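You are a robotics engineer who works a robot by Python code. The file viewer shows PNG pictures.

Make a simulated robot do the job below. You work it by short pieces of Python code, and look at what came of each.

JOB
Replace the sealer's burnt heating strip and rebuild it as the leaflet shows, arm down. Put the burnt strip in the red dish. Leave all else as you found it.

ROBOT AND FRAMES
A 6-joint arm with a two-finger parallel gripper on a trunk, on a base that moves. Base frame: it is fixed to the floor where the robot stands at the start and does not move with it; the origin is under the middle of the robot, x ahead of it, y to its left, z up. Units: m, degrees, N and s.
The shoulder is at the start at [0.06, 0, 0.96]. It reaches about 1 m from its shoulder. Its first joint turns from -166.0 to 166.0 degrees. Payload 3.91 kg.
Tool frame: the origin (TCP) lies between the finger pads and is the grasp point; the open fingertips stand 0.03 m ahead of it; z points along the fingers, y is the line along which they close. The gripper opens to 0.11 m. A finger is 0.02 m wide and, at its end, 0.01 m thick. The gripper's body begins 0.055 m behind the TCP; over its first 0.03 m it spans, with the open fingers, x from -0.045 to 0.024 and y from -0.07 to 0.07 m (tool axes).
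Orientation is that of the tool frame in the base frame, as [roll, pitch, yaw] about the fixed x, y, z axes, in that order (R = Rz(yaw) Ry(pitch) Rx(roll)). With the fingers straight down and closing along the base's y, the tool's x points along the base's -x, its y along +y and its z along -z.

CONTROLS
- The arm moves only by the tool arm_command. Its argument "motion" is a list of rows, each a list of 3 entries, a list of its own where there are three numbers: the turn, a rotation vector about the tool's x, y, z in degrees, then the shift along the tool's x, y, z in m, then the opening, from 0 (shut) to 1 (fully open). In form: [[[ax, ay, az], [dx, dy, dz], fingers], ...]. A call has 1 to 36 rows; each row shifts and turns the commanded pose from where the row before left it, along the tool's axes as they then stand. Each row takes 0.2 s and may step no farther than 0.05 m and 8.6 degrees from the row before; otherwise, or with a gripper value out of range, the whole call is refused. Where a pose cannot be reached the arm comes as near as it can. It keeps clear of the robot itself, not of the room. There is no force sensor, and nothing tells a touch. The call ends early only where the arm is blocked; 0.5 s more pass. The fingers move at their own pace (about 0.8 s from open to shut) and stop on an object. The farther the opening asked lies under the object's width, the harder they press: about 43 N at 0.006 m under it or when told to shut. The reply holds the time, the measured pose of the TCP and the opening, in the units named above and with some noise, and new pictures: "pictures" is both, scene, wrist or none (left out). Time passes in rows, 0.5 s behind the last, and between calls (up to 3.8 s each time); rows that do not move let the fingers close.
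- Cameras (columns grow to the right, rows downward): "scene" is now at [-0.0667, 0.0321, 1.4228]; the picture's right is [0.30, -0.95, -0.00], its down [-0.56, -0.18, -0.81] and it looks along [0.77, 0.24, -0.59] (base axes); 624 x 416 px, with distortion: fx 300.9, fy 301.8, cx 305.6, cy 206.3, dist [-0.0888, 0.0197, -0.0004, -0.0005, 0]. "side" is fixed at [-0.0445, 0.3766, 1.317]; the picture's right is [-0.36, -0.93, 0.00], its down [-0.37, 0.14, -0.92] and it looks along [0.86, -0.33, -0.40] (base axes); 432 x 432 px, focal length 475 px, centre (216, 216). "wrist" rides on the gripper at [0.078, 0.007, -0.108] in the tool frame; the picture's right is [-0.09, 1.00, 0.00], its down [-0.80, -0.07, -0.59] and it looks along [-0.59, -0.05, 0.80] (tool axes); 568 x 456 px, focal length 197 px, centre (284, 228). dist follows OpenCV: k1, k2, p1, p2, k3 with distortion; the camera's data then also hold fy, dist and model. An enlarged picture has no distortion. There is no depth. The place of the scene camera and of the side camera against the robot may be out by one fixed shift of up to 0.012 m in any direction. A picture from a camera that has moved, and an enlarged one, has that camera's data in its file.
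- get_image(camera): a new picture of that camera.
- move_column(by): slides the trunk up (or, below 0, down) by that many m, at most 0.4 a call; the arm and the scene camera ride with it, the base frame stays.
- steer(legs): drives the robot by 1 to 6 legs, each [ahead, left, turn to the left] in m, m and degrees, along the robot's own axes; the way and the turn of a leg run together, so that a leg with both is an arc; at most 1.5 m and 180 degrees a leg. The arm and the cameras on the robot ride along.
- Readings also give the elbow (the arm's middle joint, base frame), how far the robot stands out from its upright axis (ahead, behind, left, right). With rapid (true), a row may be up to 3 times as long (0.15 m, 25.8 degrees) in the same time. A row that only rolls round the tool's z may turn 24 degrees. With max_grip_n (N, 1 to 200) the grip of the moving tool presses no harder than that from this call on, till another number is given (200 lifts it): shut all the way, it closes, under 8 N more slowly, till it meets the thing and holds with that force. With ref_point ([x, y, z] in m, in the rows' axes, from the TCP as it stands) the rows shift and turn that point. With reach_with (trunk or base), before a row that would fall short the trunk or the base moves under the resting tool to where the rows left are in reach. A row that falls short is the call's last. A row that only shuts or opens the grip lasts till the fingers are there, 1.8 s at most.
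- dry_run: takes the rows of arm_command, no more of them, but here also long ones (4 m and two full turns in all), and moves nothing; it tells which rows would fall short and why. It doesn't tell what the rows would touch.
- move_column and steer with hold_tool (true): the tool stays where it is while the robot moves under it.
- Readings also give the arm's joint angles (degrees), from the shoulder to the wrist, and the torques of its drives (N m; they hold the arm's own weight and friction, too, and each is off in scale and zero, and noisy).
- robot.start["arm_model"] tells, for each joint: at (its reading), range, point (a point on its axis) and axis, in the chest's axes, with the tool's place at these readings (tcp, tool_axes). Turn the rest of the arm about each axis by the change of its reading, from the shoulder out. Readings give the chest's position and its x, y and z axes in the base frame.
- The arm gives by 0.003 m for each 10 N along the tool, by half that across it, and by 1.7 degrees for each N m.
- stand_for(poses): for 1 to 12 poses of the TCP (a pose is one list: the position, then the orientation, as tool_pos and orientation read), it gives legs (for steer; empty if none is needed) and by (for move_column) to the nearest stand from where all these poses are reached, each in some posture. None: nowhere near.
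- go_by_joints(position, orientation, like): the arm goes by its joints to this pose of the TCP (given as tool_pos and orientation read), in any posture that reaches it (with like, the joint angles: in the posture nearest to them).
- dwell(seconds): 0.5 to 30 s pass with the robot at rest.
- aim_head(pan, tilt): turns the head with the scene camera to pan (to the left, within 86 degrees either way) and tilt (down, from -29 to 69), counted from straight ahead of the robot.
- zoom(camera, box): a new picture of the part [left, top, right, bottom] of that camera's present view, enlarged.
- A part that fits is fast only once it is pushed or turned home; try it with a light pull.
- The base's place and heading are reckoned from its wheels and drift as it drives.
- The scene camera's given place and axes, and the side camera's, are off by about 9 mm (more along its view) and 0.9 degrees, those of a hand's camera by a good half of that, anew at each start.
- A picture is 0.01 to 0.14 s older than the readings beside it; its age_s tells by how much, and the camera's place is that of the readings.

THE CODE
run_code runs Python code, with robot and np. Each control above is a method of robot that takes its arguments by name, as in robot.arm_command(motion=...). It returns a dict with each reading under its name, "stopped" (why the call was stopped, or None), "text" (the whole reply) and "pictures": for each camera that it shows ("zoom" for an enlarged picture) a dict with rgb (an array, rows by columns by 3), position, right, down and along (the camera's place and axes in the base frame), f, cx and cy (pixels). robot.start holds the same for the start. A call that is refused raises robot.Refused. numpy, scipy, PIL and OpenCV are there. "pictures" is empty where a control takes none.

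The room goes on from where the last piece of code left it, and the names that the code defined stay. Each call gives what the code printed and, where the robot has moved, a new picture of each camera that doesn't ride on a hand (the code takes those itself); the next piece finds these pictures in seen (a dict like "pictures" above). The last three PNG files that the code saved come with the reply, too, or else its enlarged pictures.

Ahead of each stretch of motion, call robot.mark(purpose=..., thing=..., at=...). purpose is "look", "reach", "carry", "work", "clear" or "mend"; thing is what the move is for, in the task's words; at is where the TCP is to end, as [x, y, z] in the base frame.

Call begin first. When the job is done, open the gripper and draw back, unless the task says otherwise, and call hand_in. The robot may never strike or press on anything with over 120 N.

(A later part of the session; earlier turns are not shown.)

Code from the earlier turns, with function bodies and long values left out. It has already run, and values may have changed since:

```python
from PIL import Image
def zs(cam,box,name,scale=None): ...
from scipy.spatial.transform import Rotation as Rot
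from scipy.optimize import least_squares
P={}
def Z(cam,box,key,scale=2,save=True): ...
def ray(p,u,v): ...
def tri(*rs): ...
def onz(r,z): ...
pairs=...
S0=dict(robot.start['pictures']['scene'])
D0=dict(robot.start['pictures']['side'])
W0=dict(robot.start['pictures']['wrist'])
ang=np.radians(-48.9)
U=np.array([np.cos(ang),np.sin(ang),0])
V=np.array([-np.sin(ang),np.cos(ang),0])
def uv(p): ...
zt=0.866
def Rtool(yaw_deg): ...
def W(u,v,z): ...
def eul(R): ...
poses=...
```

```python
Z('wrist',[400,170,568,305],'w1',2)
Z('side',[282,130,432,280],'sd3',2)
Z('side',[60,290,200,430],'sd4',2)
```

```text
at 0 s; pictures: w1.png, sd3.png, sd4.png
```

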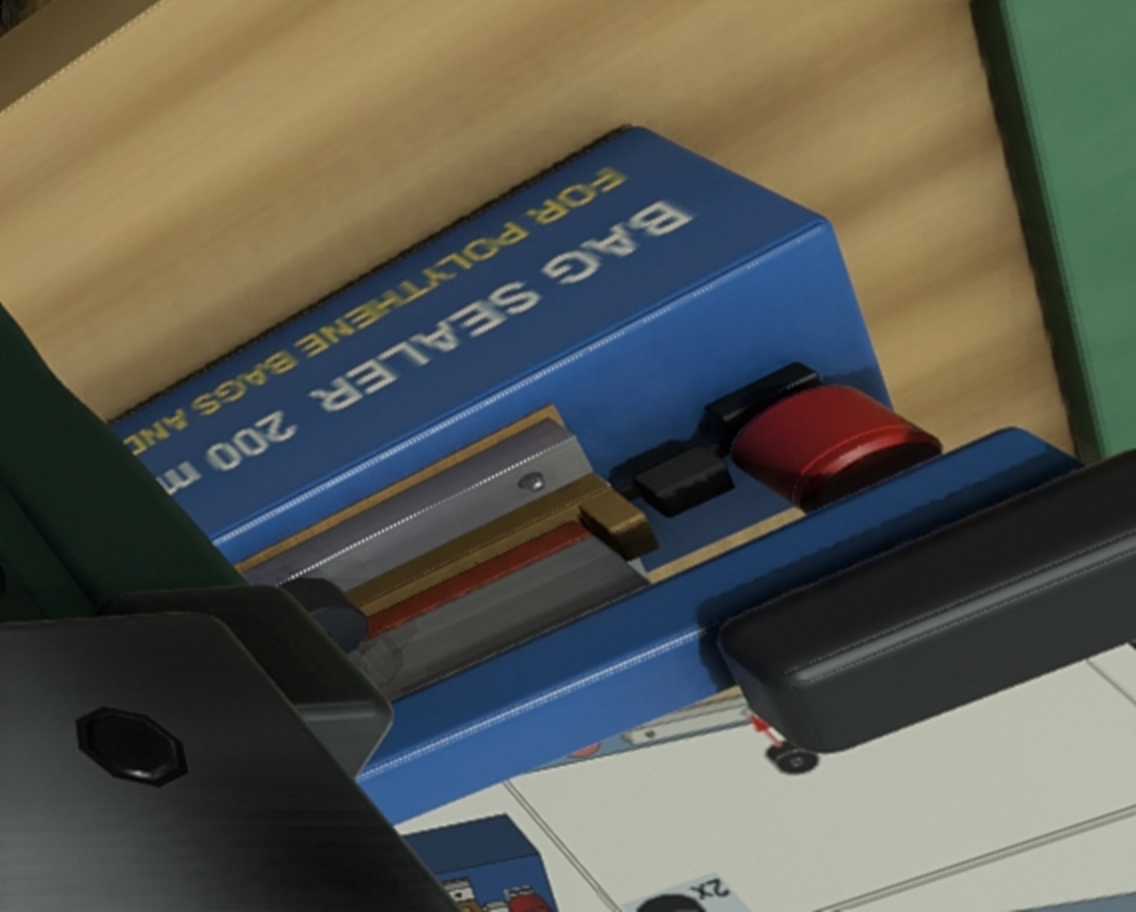

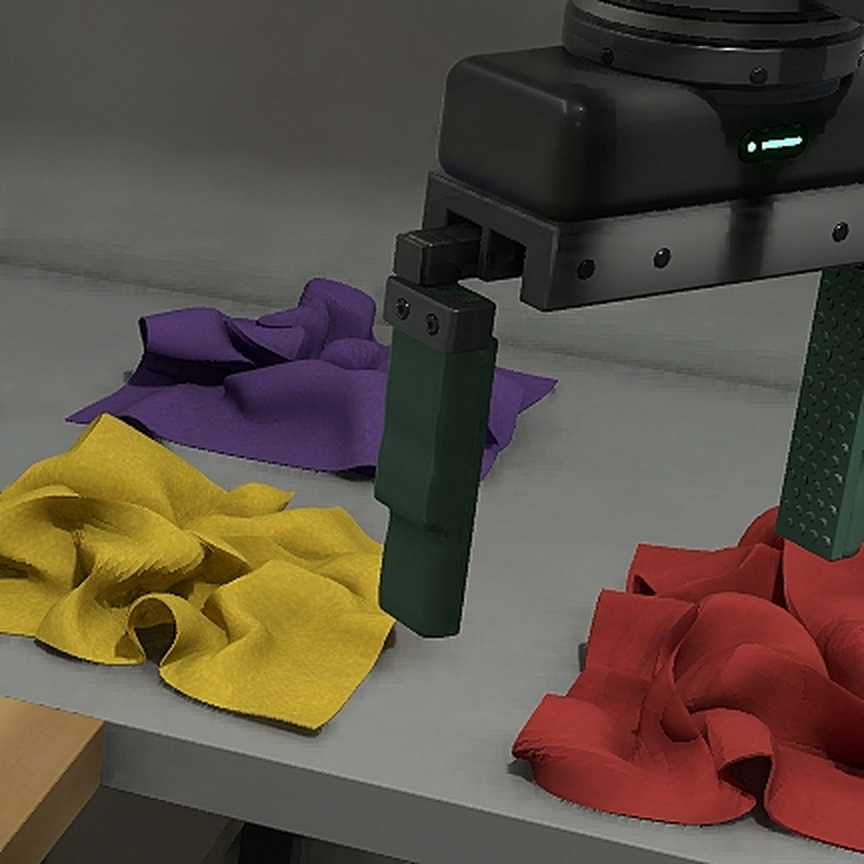

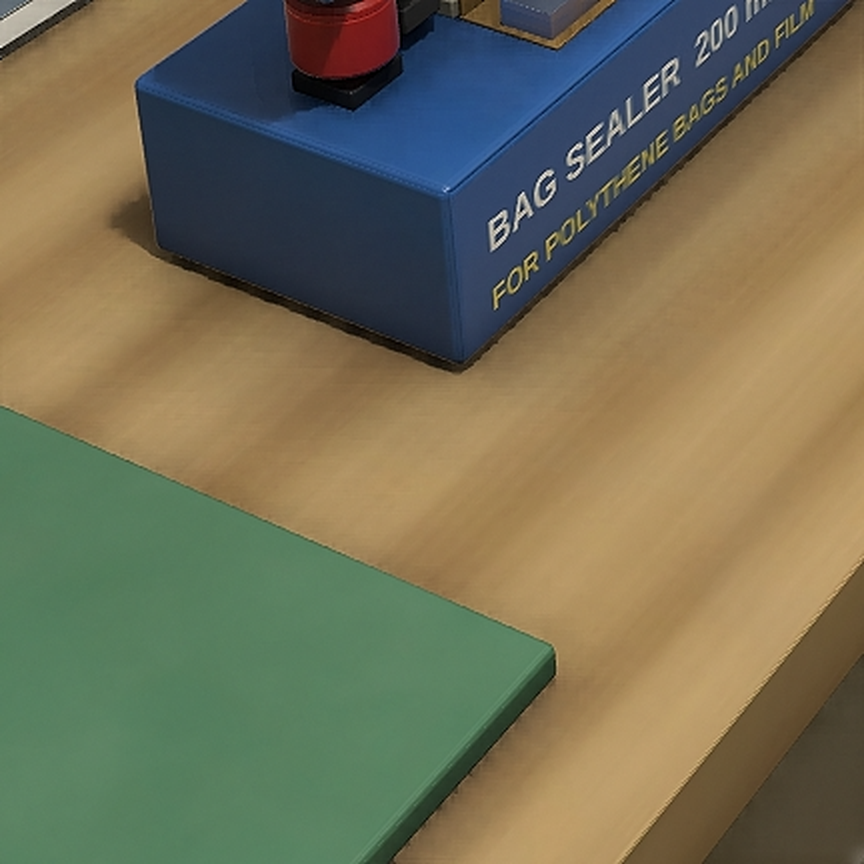

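```python
Wz=dict(W0); Wz['s']=2; Wz['cam']='wrist'; P['w0']=Wz; P['wb']=P['b']; P['sa']=P['a']
obs={'pinL':[('sc1',472,463),('sd1',757,523),('w1',533,482)],
'pinR':[('sc1',908,353),('sd2',344,611)],
'knob':[('sc1',697,365),('sd2',152,696)],
'cornerBL':[('sc1',92,408),('sd1',75,697)],
'coverFL':[('sc1',441,532),('sd1',766,639),('w1',553,404)],
'coverFR':[('sc1',974,393),('sd2',436,639)],
'lamp':[('sc1',1012,498),('sd2',515,769)],
'FLbot':[('sc1',230,792),('sd4',461,364),('w1',634,126)],
'FLtop':[('sc1',221,627),('sd4',447,192),('w1',826,220)],
'F':[('sc1',277,756),('sd4',497,310),('w1',606,167)],
'B':[('sc1',275,701),('sd4',491,252),('w1',667,201)],
'mat':[('sa',739,129),('sd4',553,648),('wb',1005,517)],
'tblFR':[('sd3',103,719),('w0',566,537)],
'tray':[('sa',778,630),('wb',293,394)],'grey':[('sa',807,426),('wb',389,489)],'blue':[('sa',798,297),('wb',529,532)],'beige':[('sa',845,279),('wb',463,587)],
}
tp=np.array(robot.start['tool_pos'])
known={'tipL':(tp+np.array([-0.009,0.055,-0.03]),[('sd3',459,633),('w0',718,381)]),'tipR':(tp+np.array([-0.009,-0.055,-0.03]),[('sd3',832,559),('w0',426,406)])}
cams=['scene','side','wrist']; sg={'scene':(0.009,0.7),'side':(0.009,0.7),'wrist':(0.003,0.35)}
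names=list(obs)
def res(x):
    r=[]
    C={c:(x[6*i:6*i+3],Rot.from_rotvec(x[6*i+3:6*i+6]).as_matrix()) for i,c in enumerate(cams)}
    for i,c in enumerate(cams):
        r+=list(x[6*i:6*i+3]/sg[c][0])+list(np.degrees(x[6*i+3:6*i+6])/sg[c][1])
    def one(X,k,u,v,s):
        o,d=ray(P[k],u,v); t,R=C[P[k]['cam']]; o=o+t; d=R@d
        return list(np.cross(X-o,d)/s)
    pts={n:x[18+3*j:21+3*j] for j,n in enumerate(names)}
    for n in names:
        for k,u,v in obs[n]: r+=one(pts[n],k,u,v,0.0006 if n not in('tray','grey','blue','beige','tblFR') else 0.002)
    for n,(X,oo) in known.items():
        for k,u,v in oo: r+=one(X,k,u,v,0.0015)
    r+=[(pts['coverFL'][2]-pts['coverFR'][2])/0.0005,(pts['pinL'][2]-pts['pinR'][2])/0.0005,(pts['FLtop'][2]-pts['cornerBL'][2])/0.001,(pts['blue'][2]-pts['beige'][2])/0.004,(pts['tblFR'][2]+0.003-pts['FLbot'][2])/0.003]
    return np.array(r)
x0=np.r_[np.zeros(18),np.concatenate([tri(*[ray(P[k],u,v) for k,u,v in obs[n]])[0] for n in names])]
s=least_squares(res,x0); print(s.cost)
cov=np.linalg.inv(s.jac.T@s.jac); sd=np.sqrt(np.diag(cov))
for i,c in enumerate(cams): print(c,s.x[6*i:6*i+3],np.degrees(s.x[6*i+3:6*i+6]))
for j,n in enumerate(names): print(n,uv(s.x[18+3*j:21+3*j]),sd[18+3*j:21+3*j])
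ba0=s.x.copy()
```

```text
9.147344230423185
scene [ 0.0094 -0.0074 -0.0044] [-0.1082  0.1263 -0.1539]
side [-0.0039 -0.0009 -0.0026] [ 0.3752  0.2876 -0.0244]
wrist [-0.0006 -0.0004 -0.0013] [ 0.1373  0.0413 -0.0755]
pinL [0.2086 0.6125 0.9035] [0.0035 0.0031 0.0033]
pinR [0.3277 0.6108 0.9036] [0.0043 0.0026 0.0033]
knob [0.2681 0.6116 0.9163] [0.0042 0.0028 0.0034]
cornerBL [0.1353 0.6884 0.8914] [0.0041 0.0042 0.0036]
coverFL [0.1949 0.6016 0.894 ] [0.0034 0.0031 0.0034]
coverFR [0.3415 0.6001 0.8941] [0.0043 0.0025 0.0034]
lamp [0.3475 0.5874 0.8677] [0.0046 0.0024 0.0038]
FLbot [0.1349 0.592  0.8405] [0.0033 0.0035 0.0039]
FLtop [0.135  0.5914 0.8917] [0.0032 0.0034 0.0035]
F [0.147  0.5896 0.8493] [0.0033 0.0034 0.0038]
B [0.1471 0.5899 0.8668] [0.0032 0.0033 0.0036]
mat [0.0641 0.5145 0.8448] [0.0026 0.0034 0.0037]
tblFR [0.54   0.4689 0.8373] [0.0062 0.003  0.0046]
tray [0.0436 0.5227 0.0969] [0.0066 0.0079 0.0234]
grey [0.0982 0.5377 0.4227] [0.0055 0.0057 0.0134]
blue [0.0998 0.5362 0.6136] [0.0044 0.0047 0.0083]
beige [0.1407 0.5369 0.6137] [0.0046 0.0044 0.0083]
at 0 s; pictures: none, as the robot has not moved
```

```python
robot.mark(purpose='reach',thing="the sealer",at=[0.432,-0.071,1.052])
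r=robot.steer(legs=[[0.175,-0.027,65]],hold_tool=True)
print(r['text'])
b=r['robot x, y, heading']; print(uv(np.array([b[0],b[1],0])))
```

```text
time: 9.4
tool_pos: [0.4261, -0.0904, 1.0529]
orientation: [179.7, 0.2, 177.3]
gripper_width: 0.1097
joint angles: [90.8, 3.2, 0.0, 100.6, 0.3, 76.0, -26.2]
joint torques: [-0.65, -7.67, 0.99, -8.67, -1.14, -0.09, 0.06]
elbow: [0.1587, 0.1275, 1.3928]
trunk travel left (down, up): [-0.375, 0.165]
robot x, y, heading: [0.1545, 0.0648, 61.8]
stands out: [0.28, 0.28, 0.28, 0.359]
chest position: [0.1549, 0.0628, 0.9598]
chest axes: [[0.4682, 0.8836, 0.0006], [-0.8836, 0.4682, 0.0006], [0.0003, -0.0008, 1.0]]
head pan, tilt: [17.4, 35.9]
[0.0527 0.159  0.    ]
at 9 s; pictures: scene, side
```

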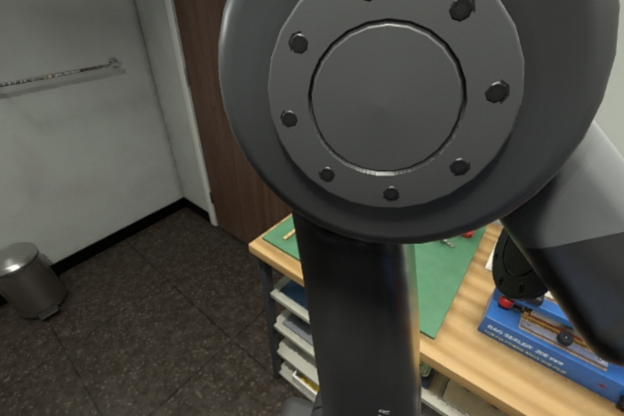

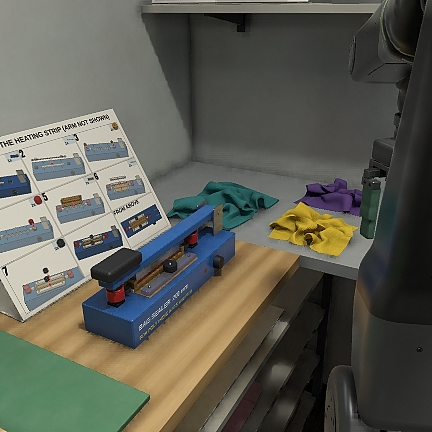

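```python
robot.mark(purpose='look',thing="the sealer",at=[0.426,-0.09,1.053])
r=robot.aim_head(pan=-30,tilt=40)
print(r['text']); print({a:b for a,b in r['pictures']['scene'].items() if a!='rgb'})
print(uv(r['pictures']['scene']['position']))
rr=robot.get_image(camera='side'); print(rr['text'],{a:b for a,b in rr['pictures']['side'].items() if a!='rgb'})
rr=robot.get_image(camera='wrist'); Image.fromarray(rr['pictures']['wrist']['rgb']).resize((1136,912),Image.LANCZOS).save('a.png')
print(rr.keys())
```

```text
time: 10.9
tool_pos: [0.4261, -0.0905, 1.0529]
orientation: [179.7, 0.2, 177.3]
gripper_width: 0.1097
joint angles: [90.8, 3.2, 0.0, 100.6, 0.3, 76.0, -26.1]
joint torques: [-0.42, -7.2, 1.05, -9.04, -1.09, 0.02, 0.02]
elbow: [0.1587, 0.1275, 1.3928]
trunk travel left (down, up): [-0.375, 0.165]
robot x, y, heading: [0.1544, 0.0648, 61.8]
stands out: [0.28, 0.28, 0.28, 0.359]
chest position: [0.1549, 0.0627, 0.9598]
chest axes: [[0.4682, 0.8836, 0.0006], [-0.8836, 0.4682, 0.0006], [0.0003, -0.0008, 1.0]]
head pan, tilt: [-30.1, 39.9]
{'position': array([ 0.1635, -0.0327,  1.4153]), 'right': array([ 0.53  , -0.848 , -0.0009]), 'down': array([-0.5446, -0.3396, -0.7668]), 'along': array([ 0.65  ,  0.4069, -0.6418]), 'f': 300.9, 'cx': 305.6, 'cy': 206.3, 'fy': 301.8, 'dist': array([-0.0888,  0.0197, -0.0004, -0.0005,  0.    ]), 'model': 'radial', 'age_s': 0.094}
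[0.1321 0.1017 1.4153]
taken {'position': array([-0.0445,  0.3766,  1.317 ]), 'right': array([-0.3556, -0.9346,  0.    ]), 'down': array([-0.3716,  0.1414, -0.9176]), 'along': array([ 0.8576, -0.3263, -0.3976]), 'f': 474.7, 'cx': 216.0, 'cy': 216.0, 'age_s': 0.114}
dict_keys(['stopped', 'text', 'taken', 'pictures'])
at 11 s; pictures: scene, side, a.png
```

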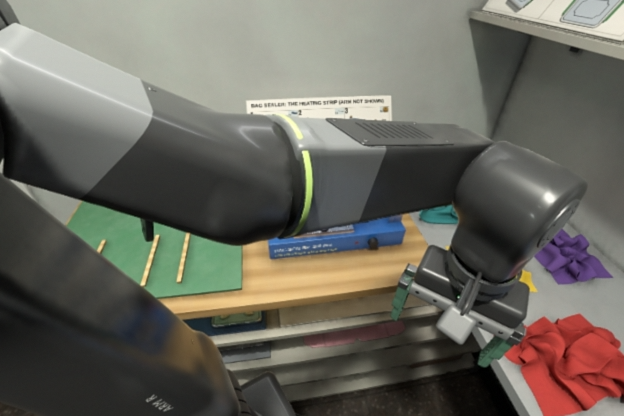

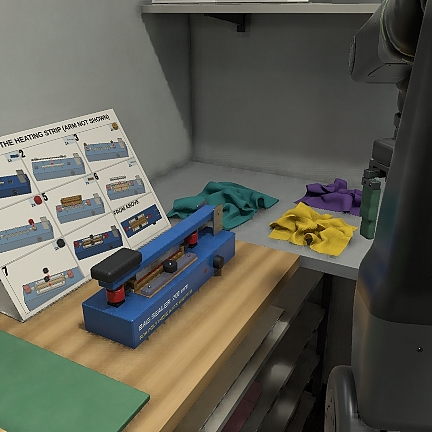

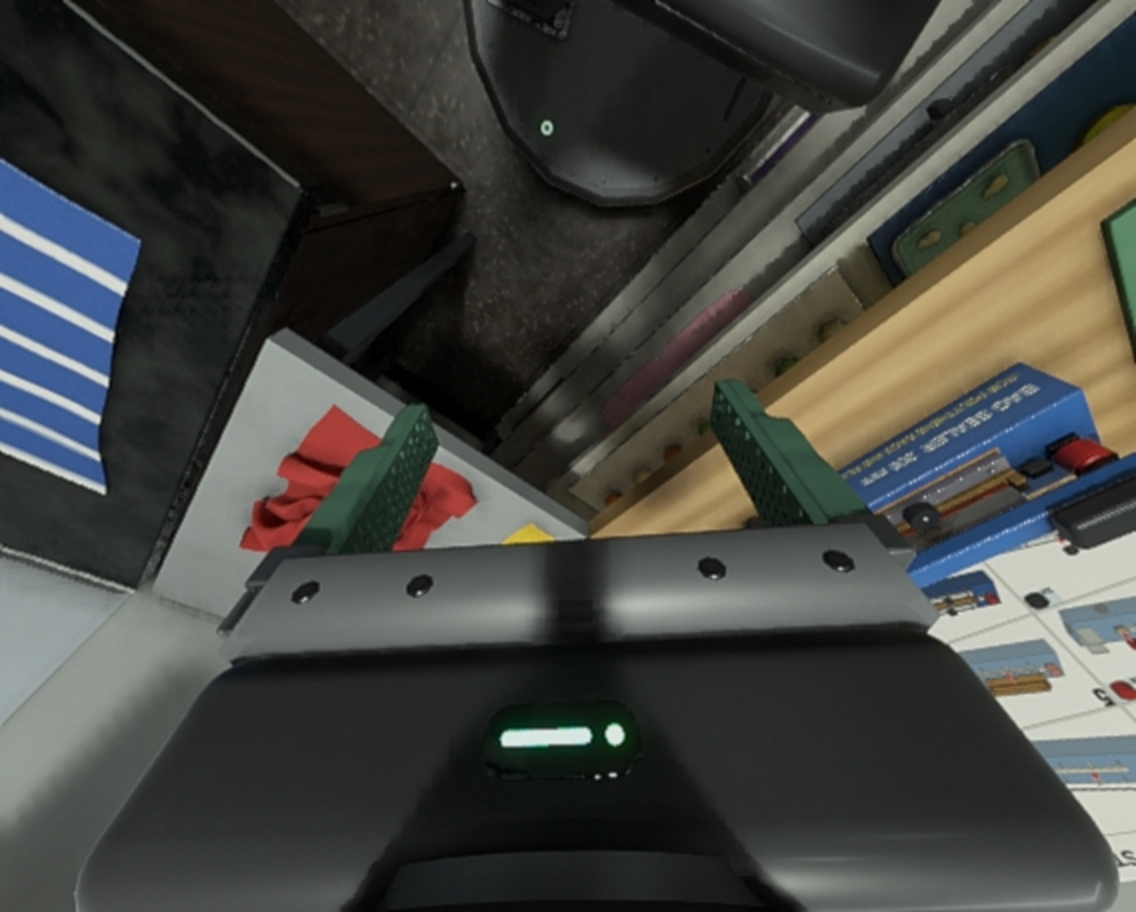

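```python
def rayc(key,u,v,x=None):
    x=ba0 if x is None else x
    i=cams.index(P[key]['cam']); o,d=ray(P[key],u,v)
    return o+x[6*i:6*i+3],Rot.from_rotvec(x[6*i+3:6*i+6]).as_matrix()@d
for k,(a,b) in {'hFL':((350,395),(145,298)),'hBL':((168,345),(97,237)),'hFR':((675,182),(443,230)),'hBR':((495,130),(390,168)),'armFLbot':((388,565),(178,403))}.items():
    x,e=tri(rayc('sd1',*a),rayc('sc1',*b)); print(k,uv(x),e)
def onv(r,v):
    o,d=r; return o+d*(v-o@V)/(d@V)
for v in (0.615,0.62): print('hinge',uv(onv(rayc('sd2',655,182),v)),'plate',uv(onv(rayc('sd2',598,414),v)),uv(onv(rayc('sd2',686,352),v)),uv(onv(rayc('sd2',683,87),v)))

def Rt(yaw=0,tilt=0):
    # yaw 0: tool x=-U (camera on the left), closing along V ; yaw 90: tool x=-V (camera on the robot's side)
    return Rot.from_rotvec(-V*np.radians(tilt)).as_matrix()@Rtool(np.degrees(ang)+yaw)
def meas(r):
    return np.array(r['tool_pos']),Rot.from_euler('xyz',r['orientation'],degrees=True).as_matrix()
class St: pass
st=St(); st.p,st.R=meas(r); st.g=1.0; st.last=r; st.log=[]
def rows_for(path,p,R):
    rows=[]
    for (q,Q,g) in path:
        rv=np.degrees(Rot.from_matrix(R.T@Q).as_rotvec()); d=R.T@(q-p)
        rows.append([[float(a) for a in rv],[float(a) for a in d],float(np.clip(g,0,1))]); p,R=q,Q
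    return rows
def seg(p,R,g,q,Q,h,step=0.04,dang=8.0,ease=True):
    rv=Rot.from_matrix(R.T@Q).as_rotvec()
    n=int(np.ceil(max(np.linalg.norm(q-p)/step,np.degrees(np.linalg.norm(rv))/dang,1)-1e-9))
    return [(p+(q-p)*t,R@Rot.from_rotvec(rv*t).as_matrix(),g+(h-g)*t) for t in np.arange(1,n+1)/n]
def send(path,**kw):
    out=None
    for i in range(0,len(path),36):
        ch=path[i:i+36]
        out=robot.arm_command(motion=rows_for(ch,st.p,st.R),**kw)
        st.p,st.R,st.g=ch[-1]; st.last=out
        mp,mR=meas(out); st.mp,st.mR=mp,mR
        st.log.append((st.p.copy(),st.R.copy(),out['tool_pos'],out['orientation'],out['gripper_width'],out['joint torques']))
        if out['stopped']:
            print('STOPPED',out['text']); break
    rep(out); return out
def rep(out):
    mp,mR=meas(out)
    e=Rot.from_matrix(mR@st.R.T).as_rotvec()
    print('t',out['time'],'uvz',uv(mp),'err mm',np.round(uv(mp-st.p)*1000,1),'deg',np.round(np.degrees(uv(e)),2),'w',out['gripper_width'],'tq',out['joint torques'],'chest',out['chest position'][2])
def dry(path):
    for i in range(0,len(path),36):
        pass
    print(robot.dry_run(motion=rows_for(path,st.p,st.R))['text'])
hc=W(0.175,0.64,0.965)
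dry([(W(0.25,0.52,1.08),Rt(25,15),1),(W(0.13,0.64,1.04),Rt(0,30),1),(hc,Rt(0,30),1),(W(0.27,0.64,1.16),Rt(0,30),1),(W(0.46,0.64,1.24),Rt(0,30),1),(W(0.56,0.64,1.22),Rt(0,30),1)])
dry([(W(0.2,0.64,1.0),Rt(0,0),1),(W(0.38,0.64,0.93),Rt(0,0),1),(W(-0.2,0.93,0.89),Rt(0,0),1),(W(-0.35,0.63,0.88),Rt(0,0),1),(W(-0.35,0.63,0.88),Rt(90,0),1)])
```

```text
hFL [0.1331 0.6246 0.9642] [0.0005, 0.0005]
hBL [0.1319 0.6566 0.9633] [0.0005, 0.0005]
hFR [0.2055 0.6215 0.965 ] [0.001, 0.001]
hBR [0.2057 0.6555 0.9643] [0.0003, 0.0003]
armFLbot [0.1398 0.627  0.9313] [0.0004, 0.0004]
hinge [0.4552 0.615  0.937 ] plate [0.4311 0.615  0.8968] [0.4686 0.615  0.8943] [0.4672 0.615  0.9528]
hinge [0.4648 0.62   0.9323] plate [0.4403 0.62   0.8916] [0.4783 0.62   0.8891] [0.4768 0.62   0.9483]
every row is in reach
every row is in reach
at 11 s; pictures: scene, side
```

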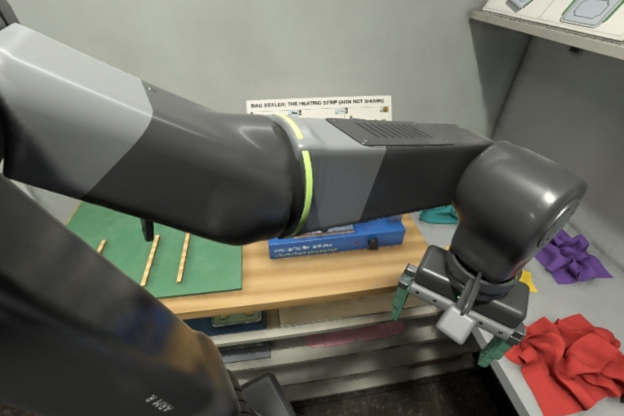

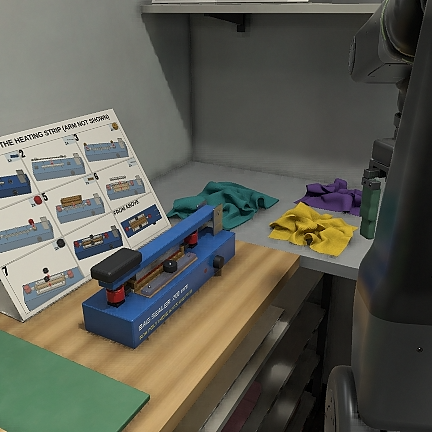

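```python
def proj(p,X):
    d=np.array(X)-np.array(p['position'])
    x=d@np.array(p['right']);y=d@np.array(p['down']);z=d@np.array(p['along'])
    x=x/z;y=y/z
    if 'dist' in p and p['dist'] is not None:
        k=p['dist'];r2=x*x+y*y;f=1+k[0]*r2+k[1]*r2*r2;x=x*f;y=y*f
    s=p.get('s',1)
    return np.array([(p['f']*x+p['cx']+0.5)*s-0.5,(p.get('fy',p['f'])*y+p['cy']+0.5)*s-0.5]).T
SZ={'wrist':(568,456),'scene':(624,416),'side':(432,432)}
def G(cam,key,scale=2,save=True):
    p=dict(robot.get_image(camera=cam)['pictures'][cam]); p['s']=scale; p['cam']=cam; P[key]=p
    p['tool']=meas(st.last); p['cmd']=(st.p.copy(),st.R.copy())
    if save: Image.fromarray(p['rgb']).resize((int(SZ[cam][0]*scale),int(SZ[cam][1]*scale)),Image.LANCZOS).save(key+'.png')
    return p
def ZP(cam,c,zoom,key,scale=2,save=True):
    w,h=SZ[cam]; bw,bh=w/zoom,h/zoom
    l=float(np.clip(c[0]-bw/2,0,w-bw)); t=float(np.clip(c[1]-bh/2,0,h-bh))
    p=Z(cam,[l,t,l+bw,t+bh],key,scale,save); p['tool']=meas(st.last); p['cmd']=(st.p.copy(),st.R.copy()); return p
def L(cam,X,zoom,key,scale=2,save=True):
    p=dict(robot.get_image(camera=cam)['pictures'][cam])
    return ZP(cam,proj(p,X),zoom,key,scale,save)
robot.mark(purpose='reach',thing="the sealer's arm",at=[float(a) for a in W(0.17,0.64,0.96)])
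send(seg(st.p,st.R,1.0,W(0.235,0.55,1.04),Rt(28,12),0.85))
G('wrist','wA')
L('wrist',W(0.24,0.62,0.91),2.6,'wA1')
```

```text
t 13.7 uvz [0.2341 0.551  1.0398] err mm [-0.9  1.  -0.2] deg [-0.3  -0.07 -0.08] w 0.0941 tq [-0.31, -10.95, 0.95, -8.63, -1.24, -0.05, 0.0] chest 0.96
at 14 s; pictures: scene, side, wA.png, wA1.png
```

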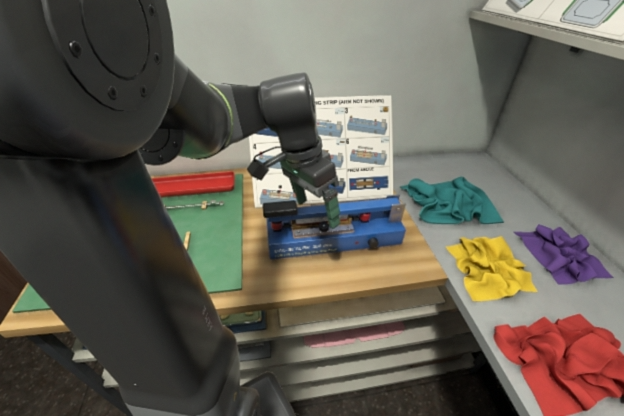

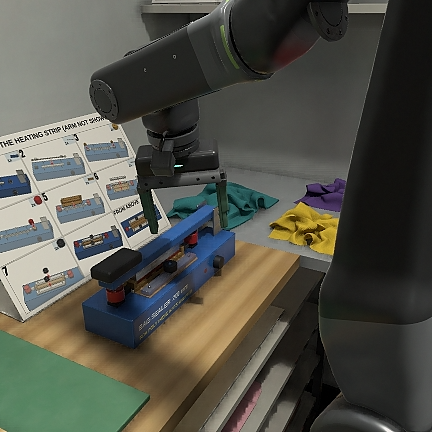

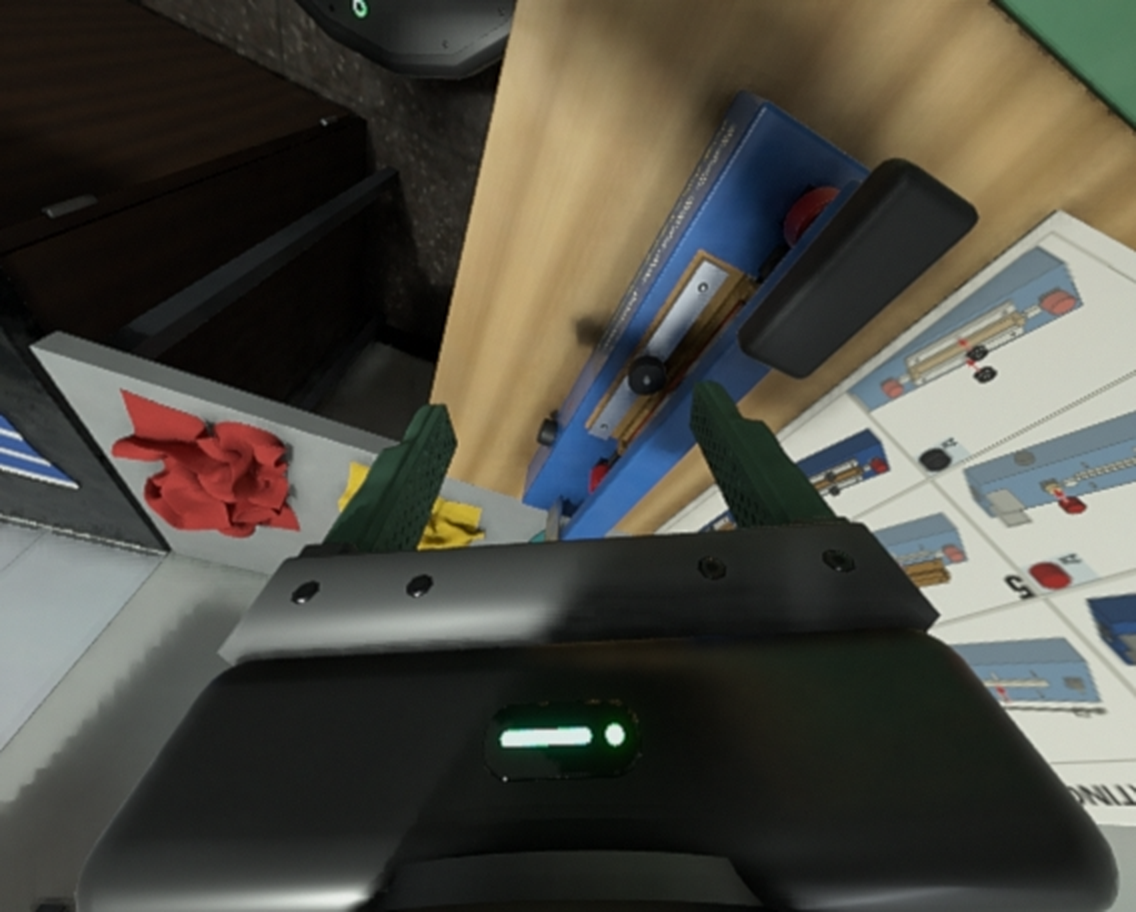

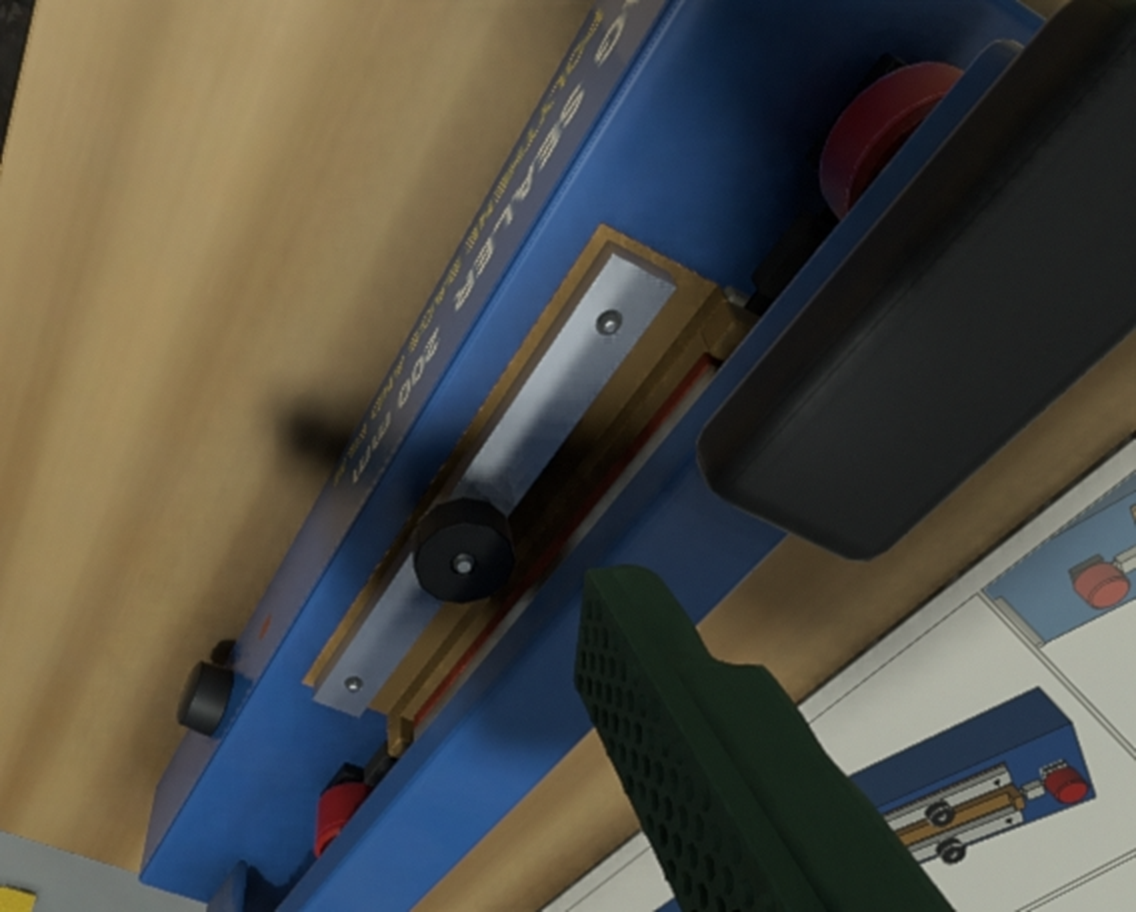

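```python
ZP('scene',(305,222),6,'sB1')
ZP('scene',(365,222),6,'sB2')
ZP('side',(185,215),4,'dB1')
```

```text
at 14 s; pictures: sB1.png, sB2.png, dB1.png
```

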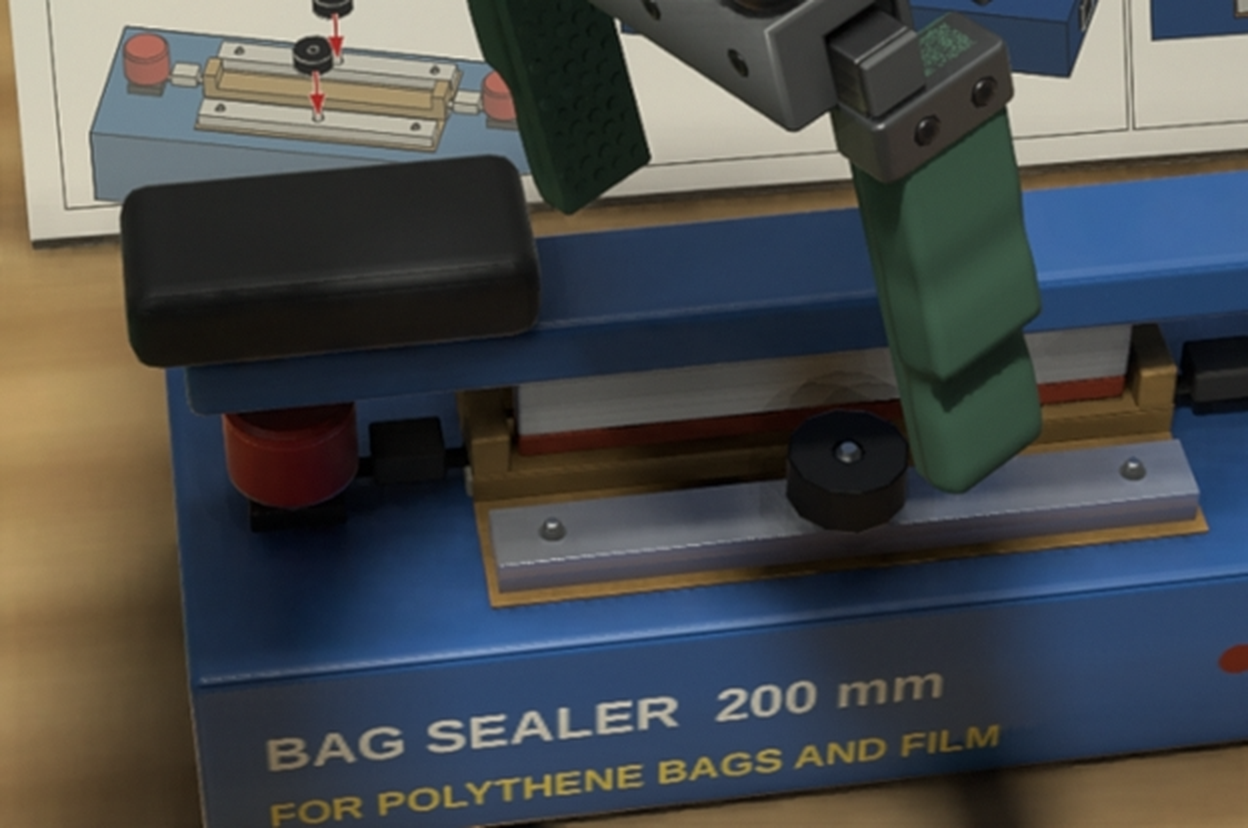

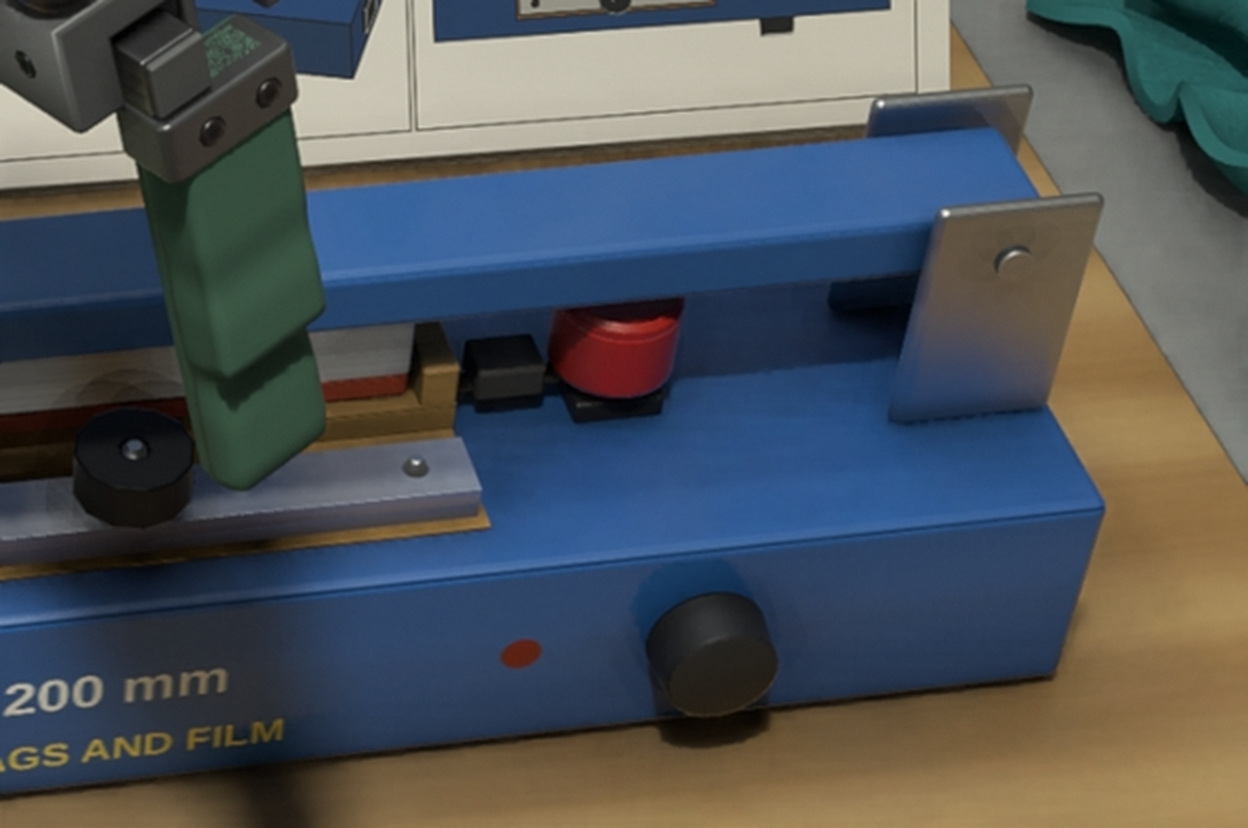

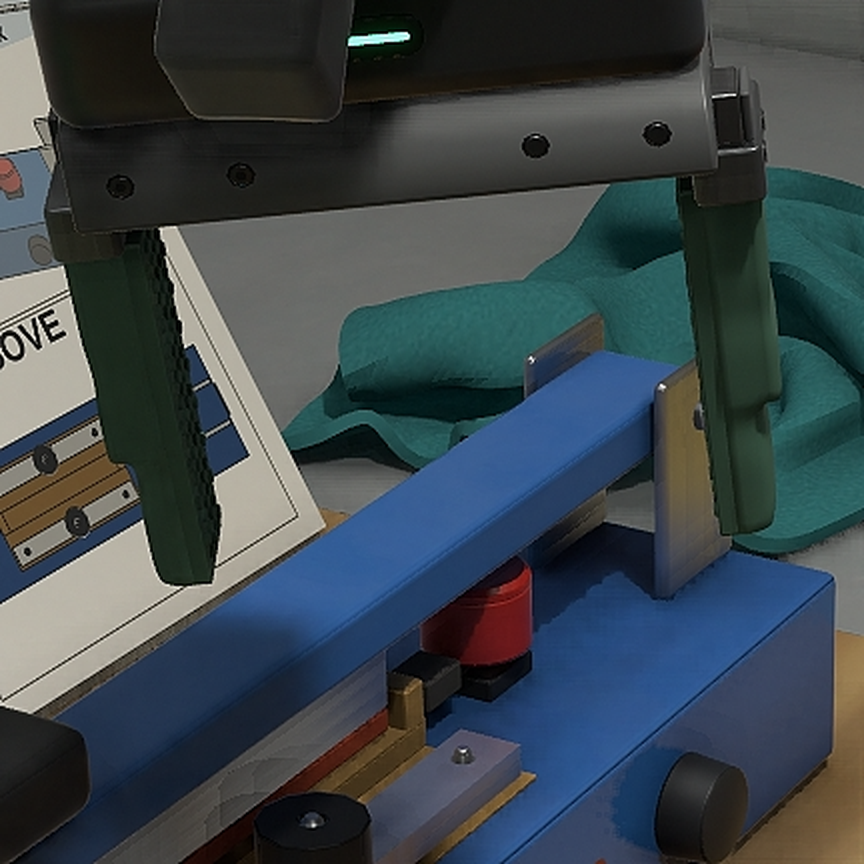

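```python
ZP('wrist',(400,100),3,'wA2')
ZP('wrist',(290,215),4,'wA3')
ZP('scene',(200,195),6,'sB3')
```

```text
at 14 s; pictures: wA2.png, wA3.png, sB3.png
```

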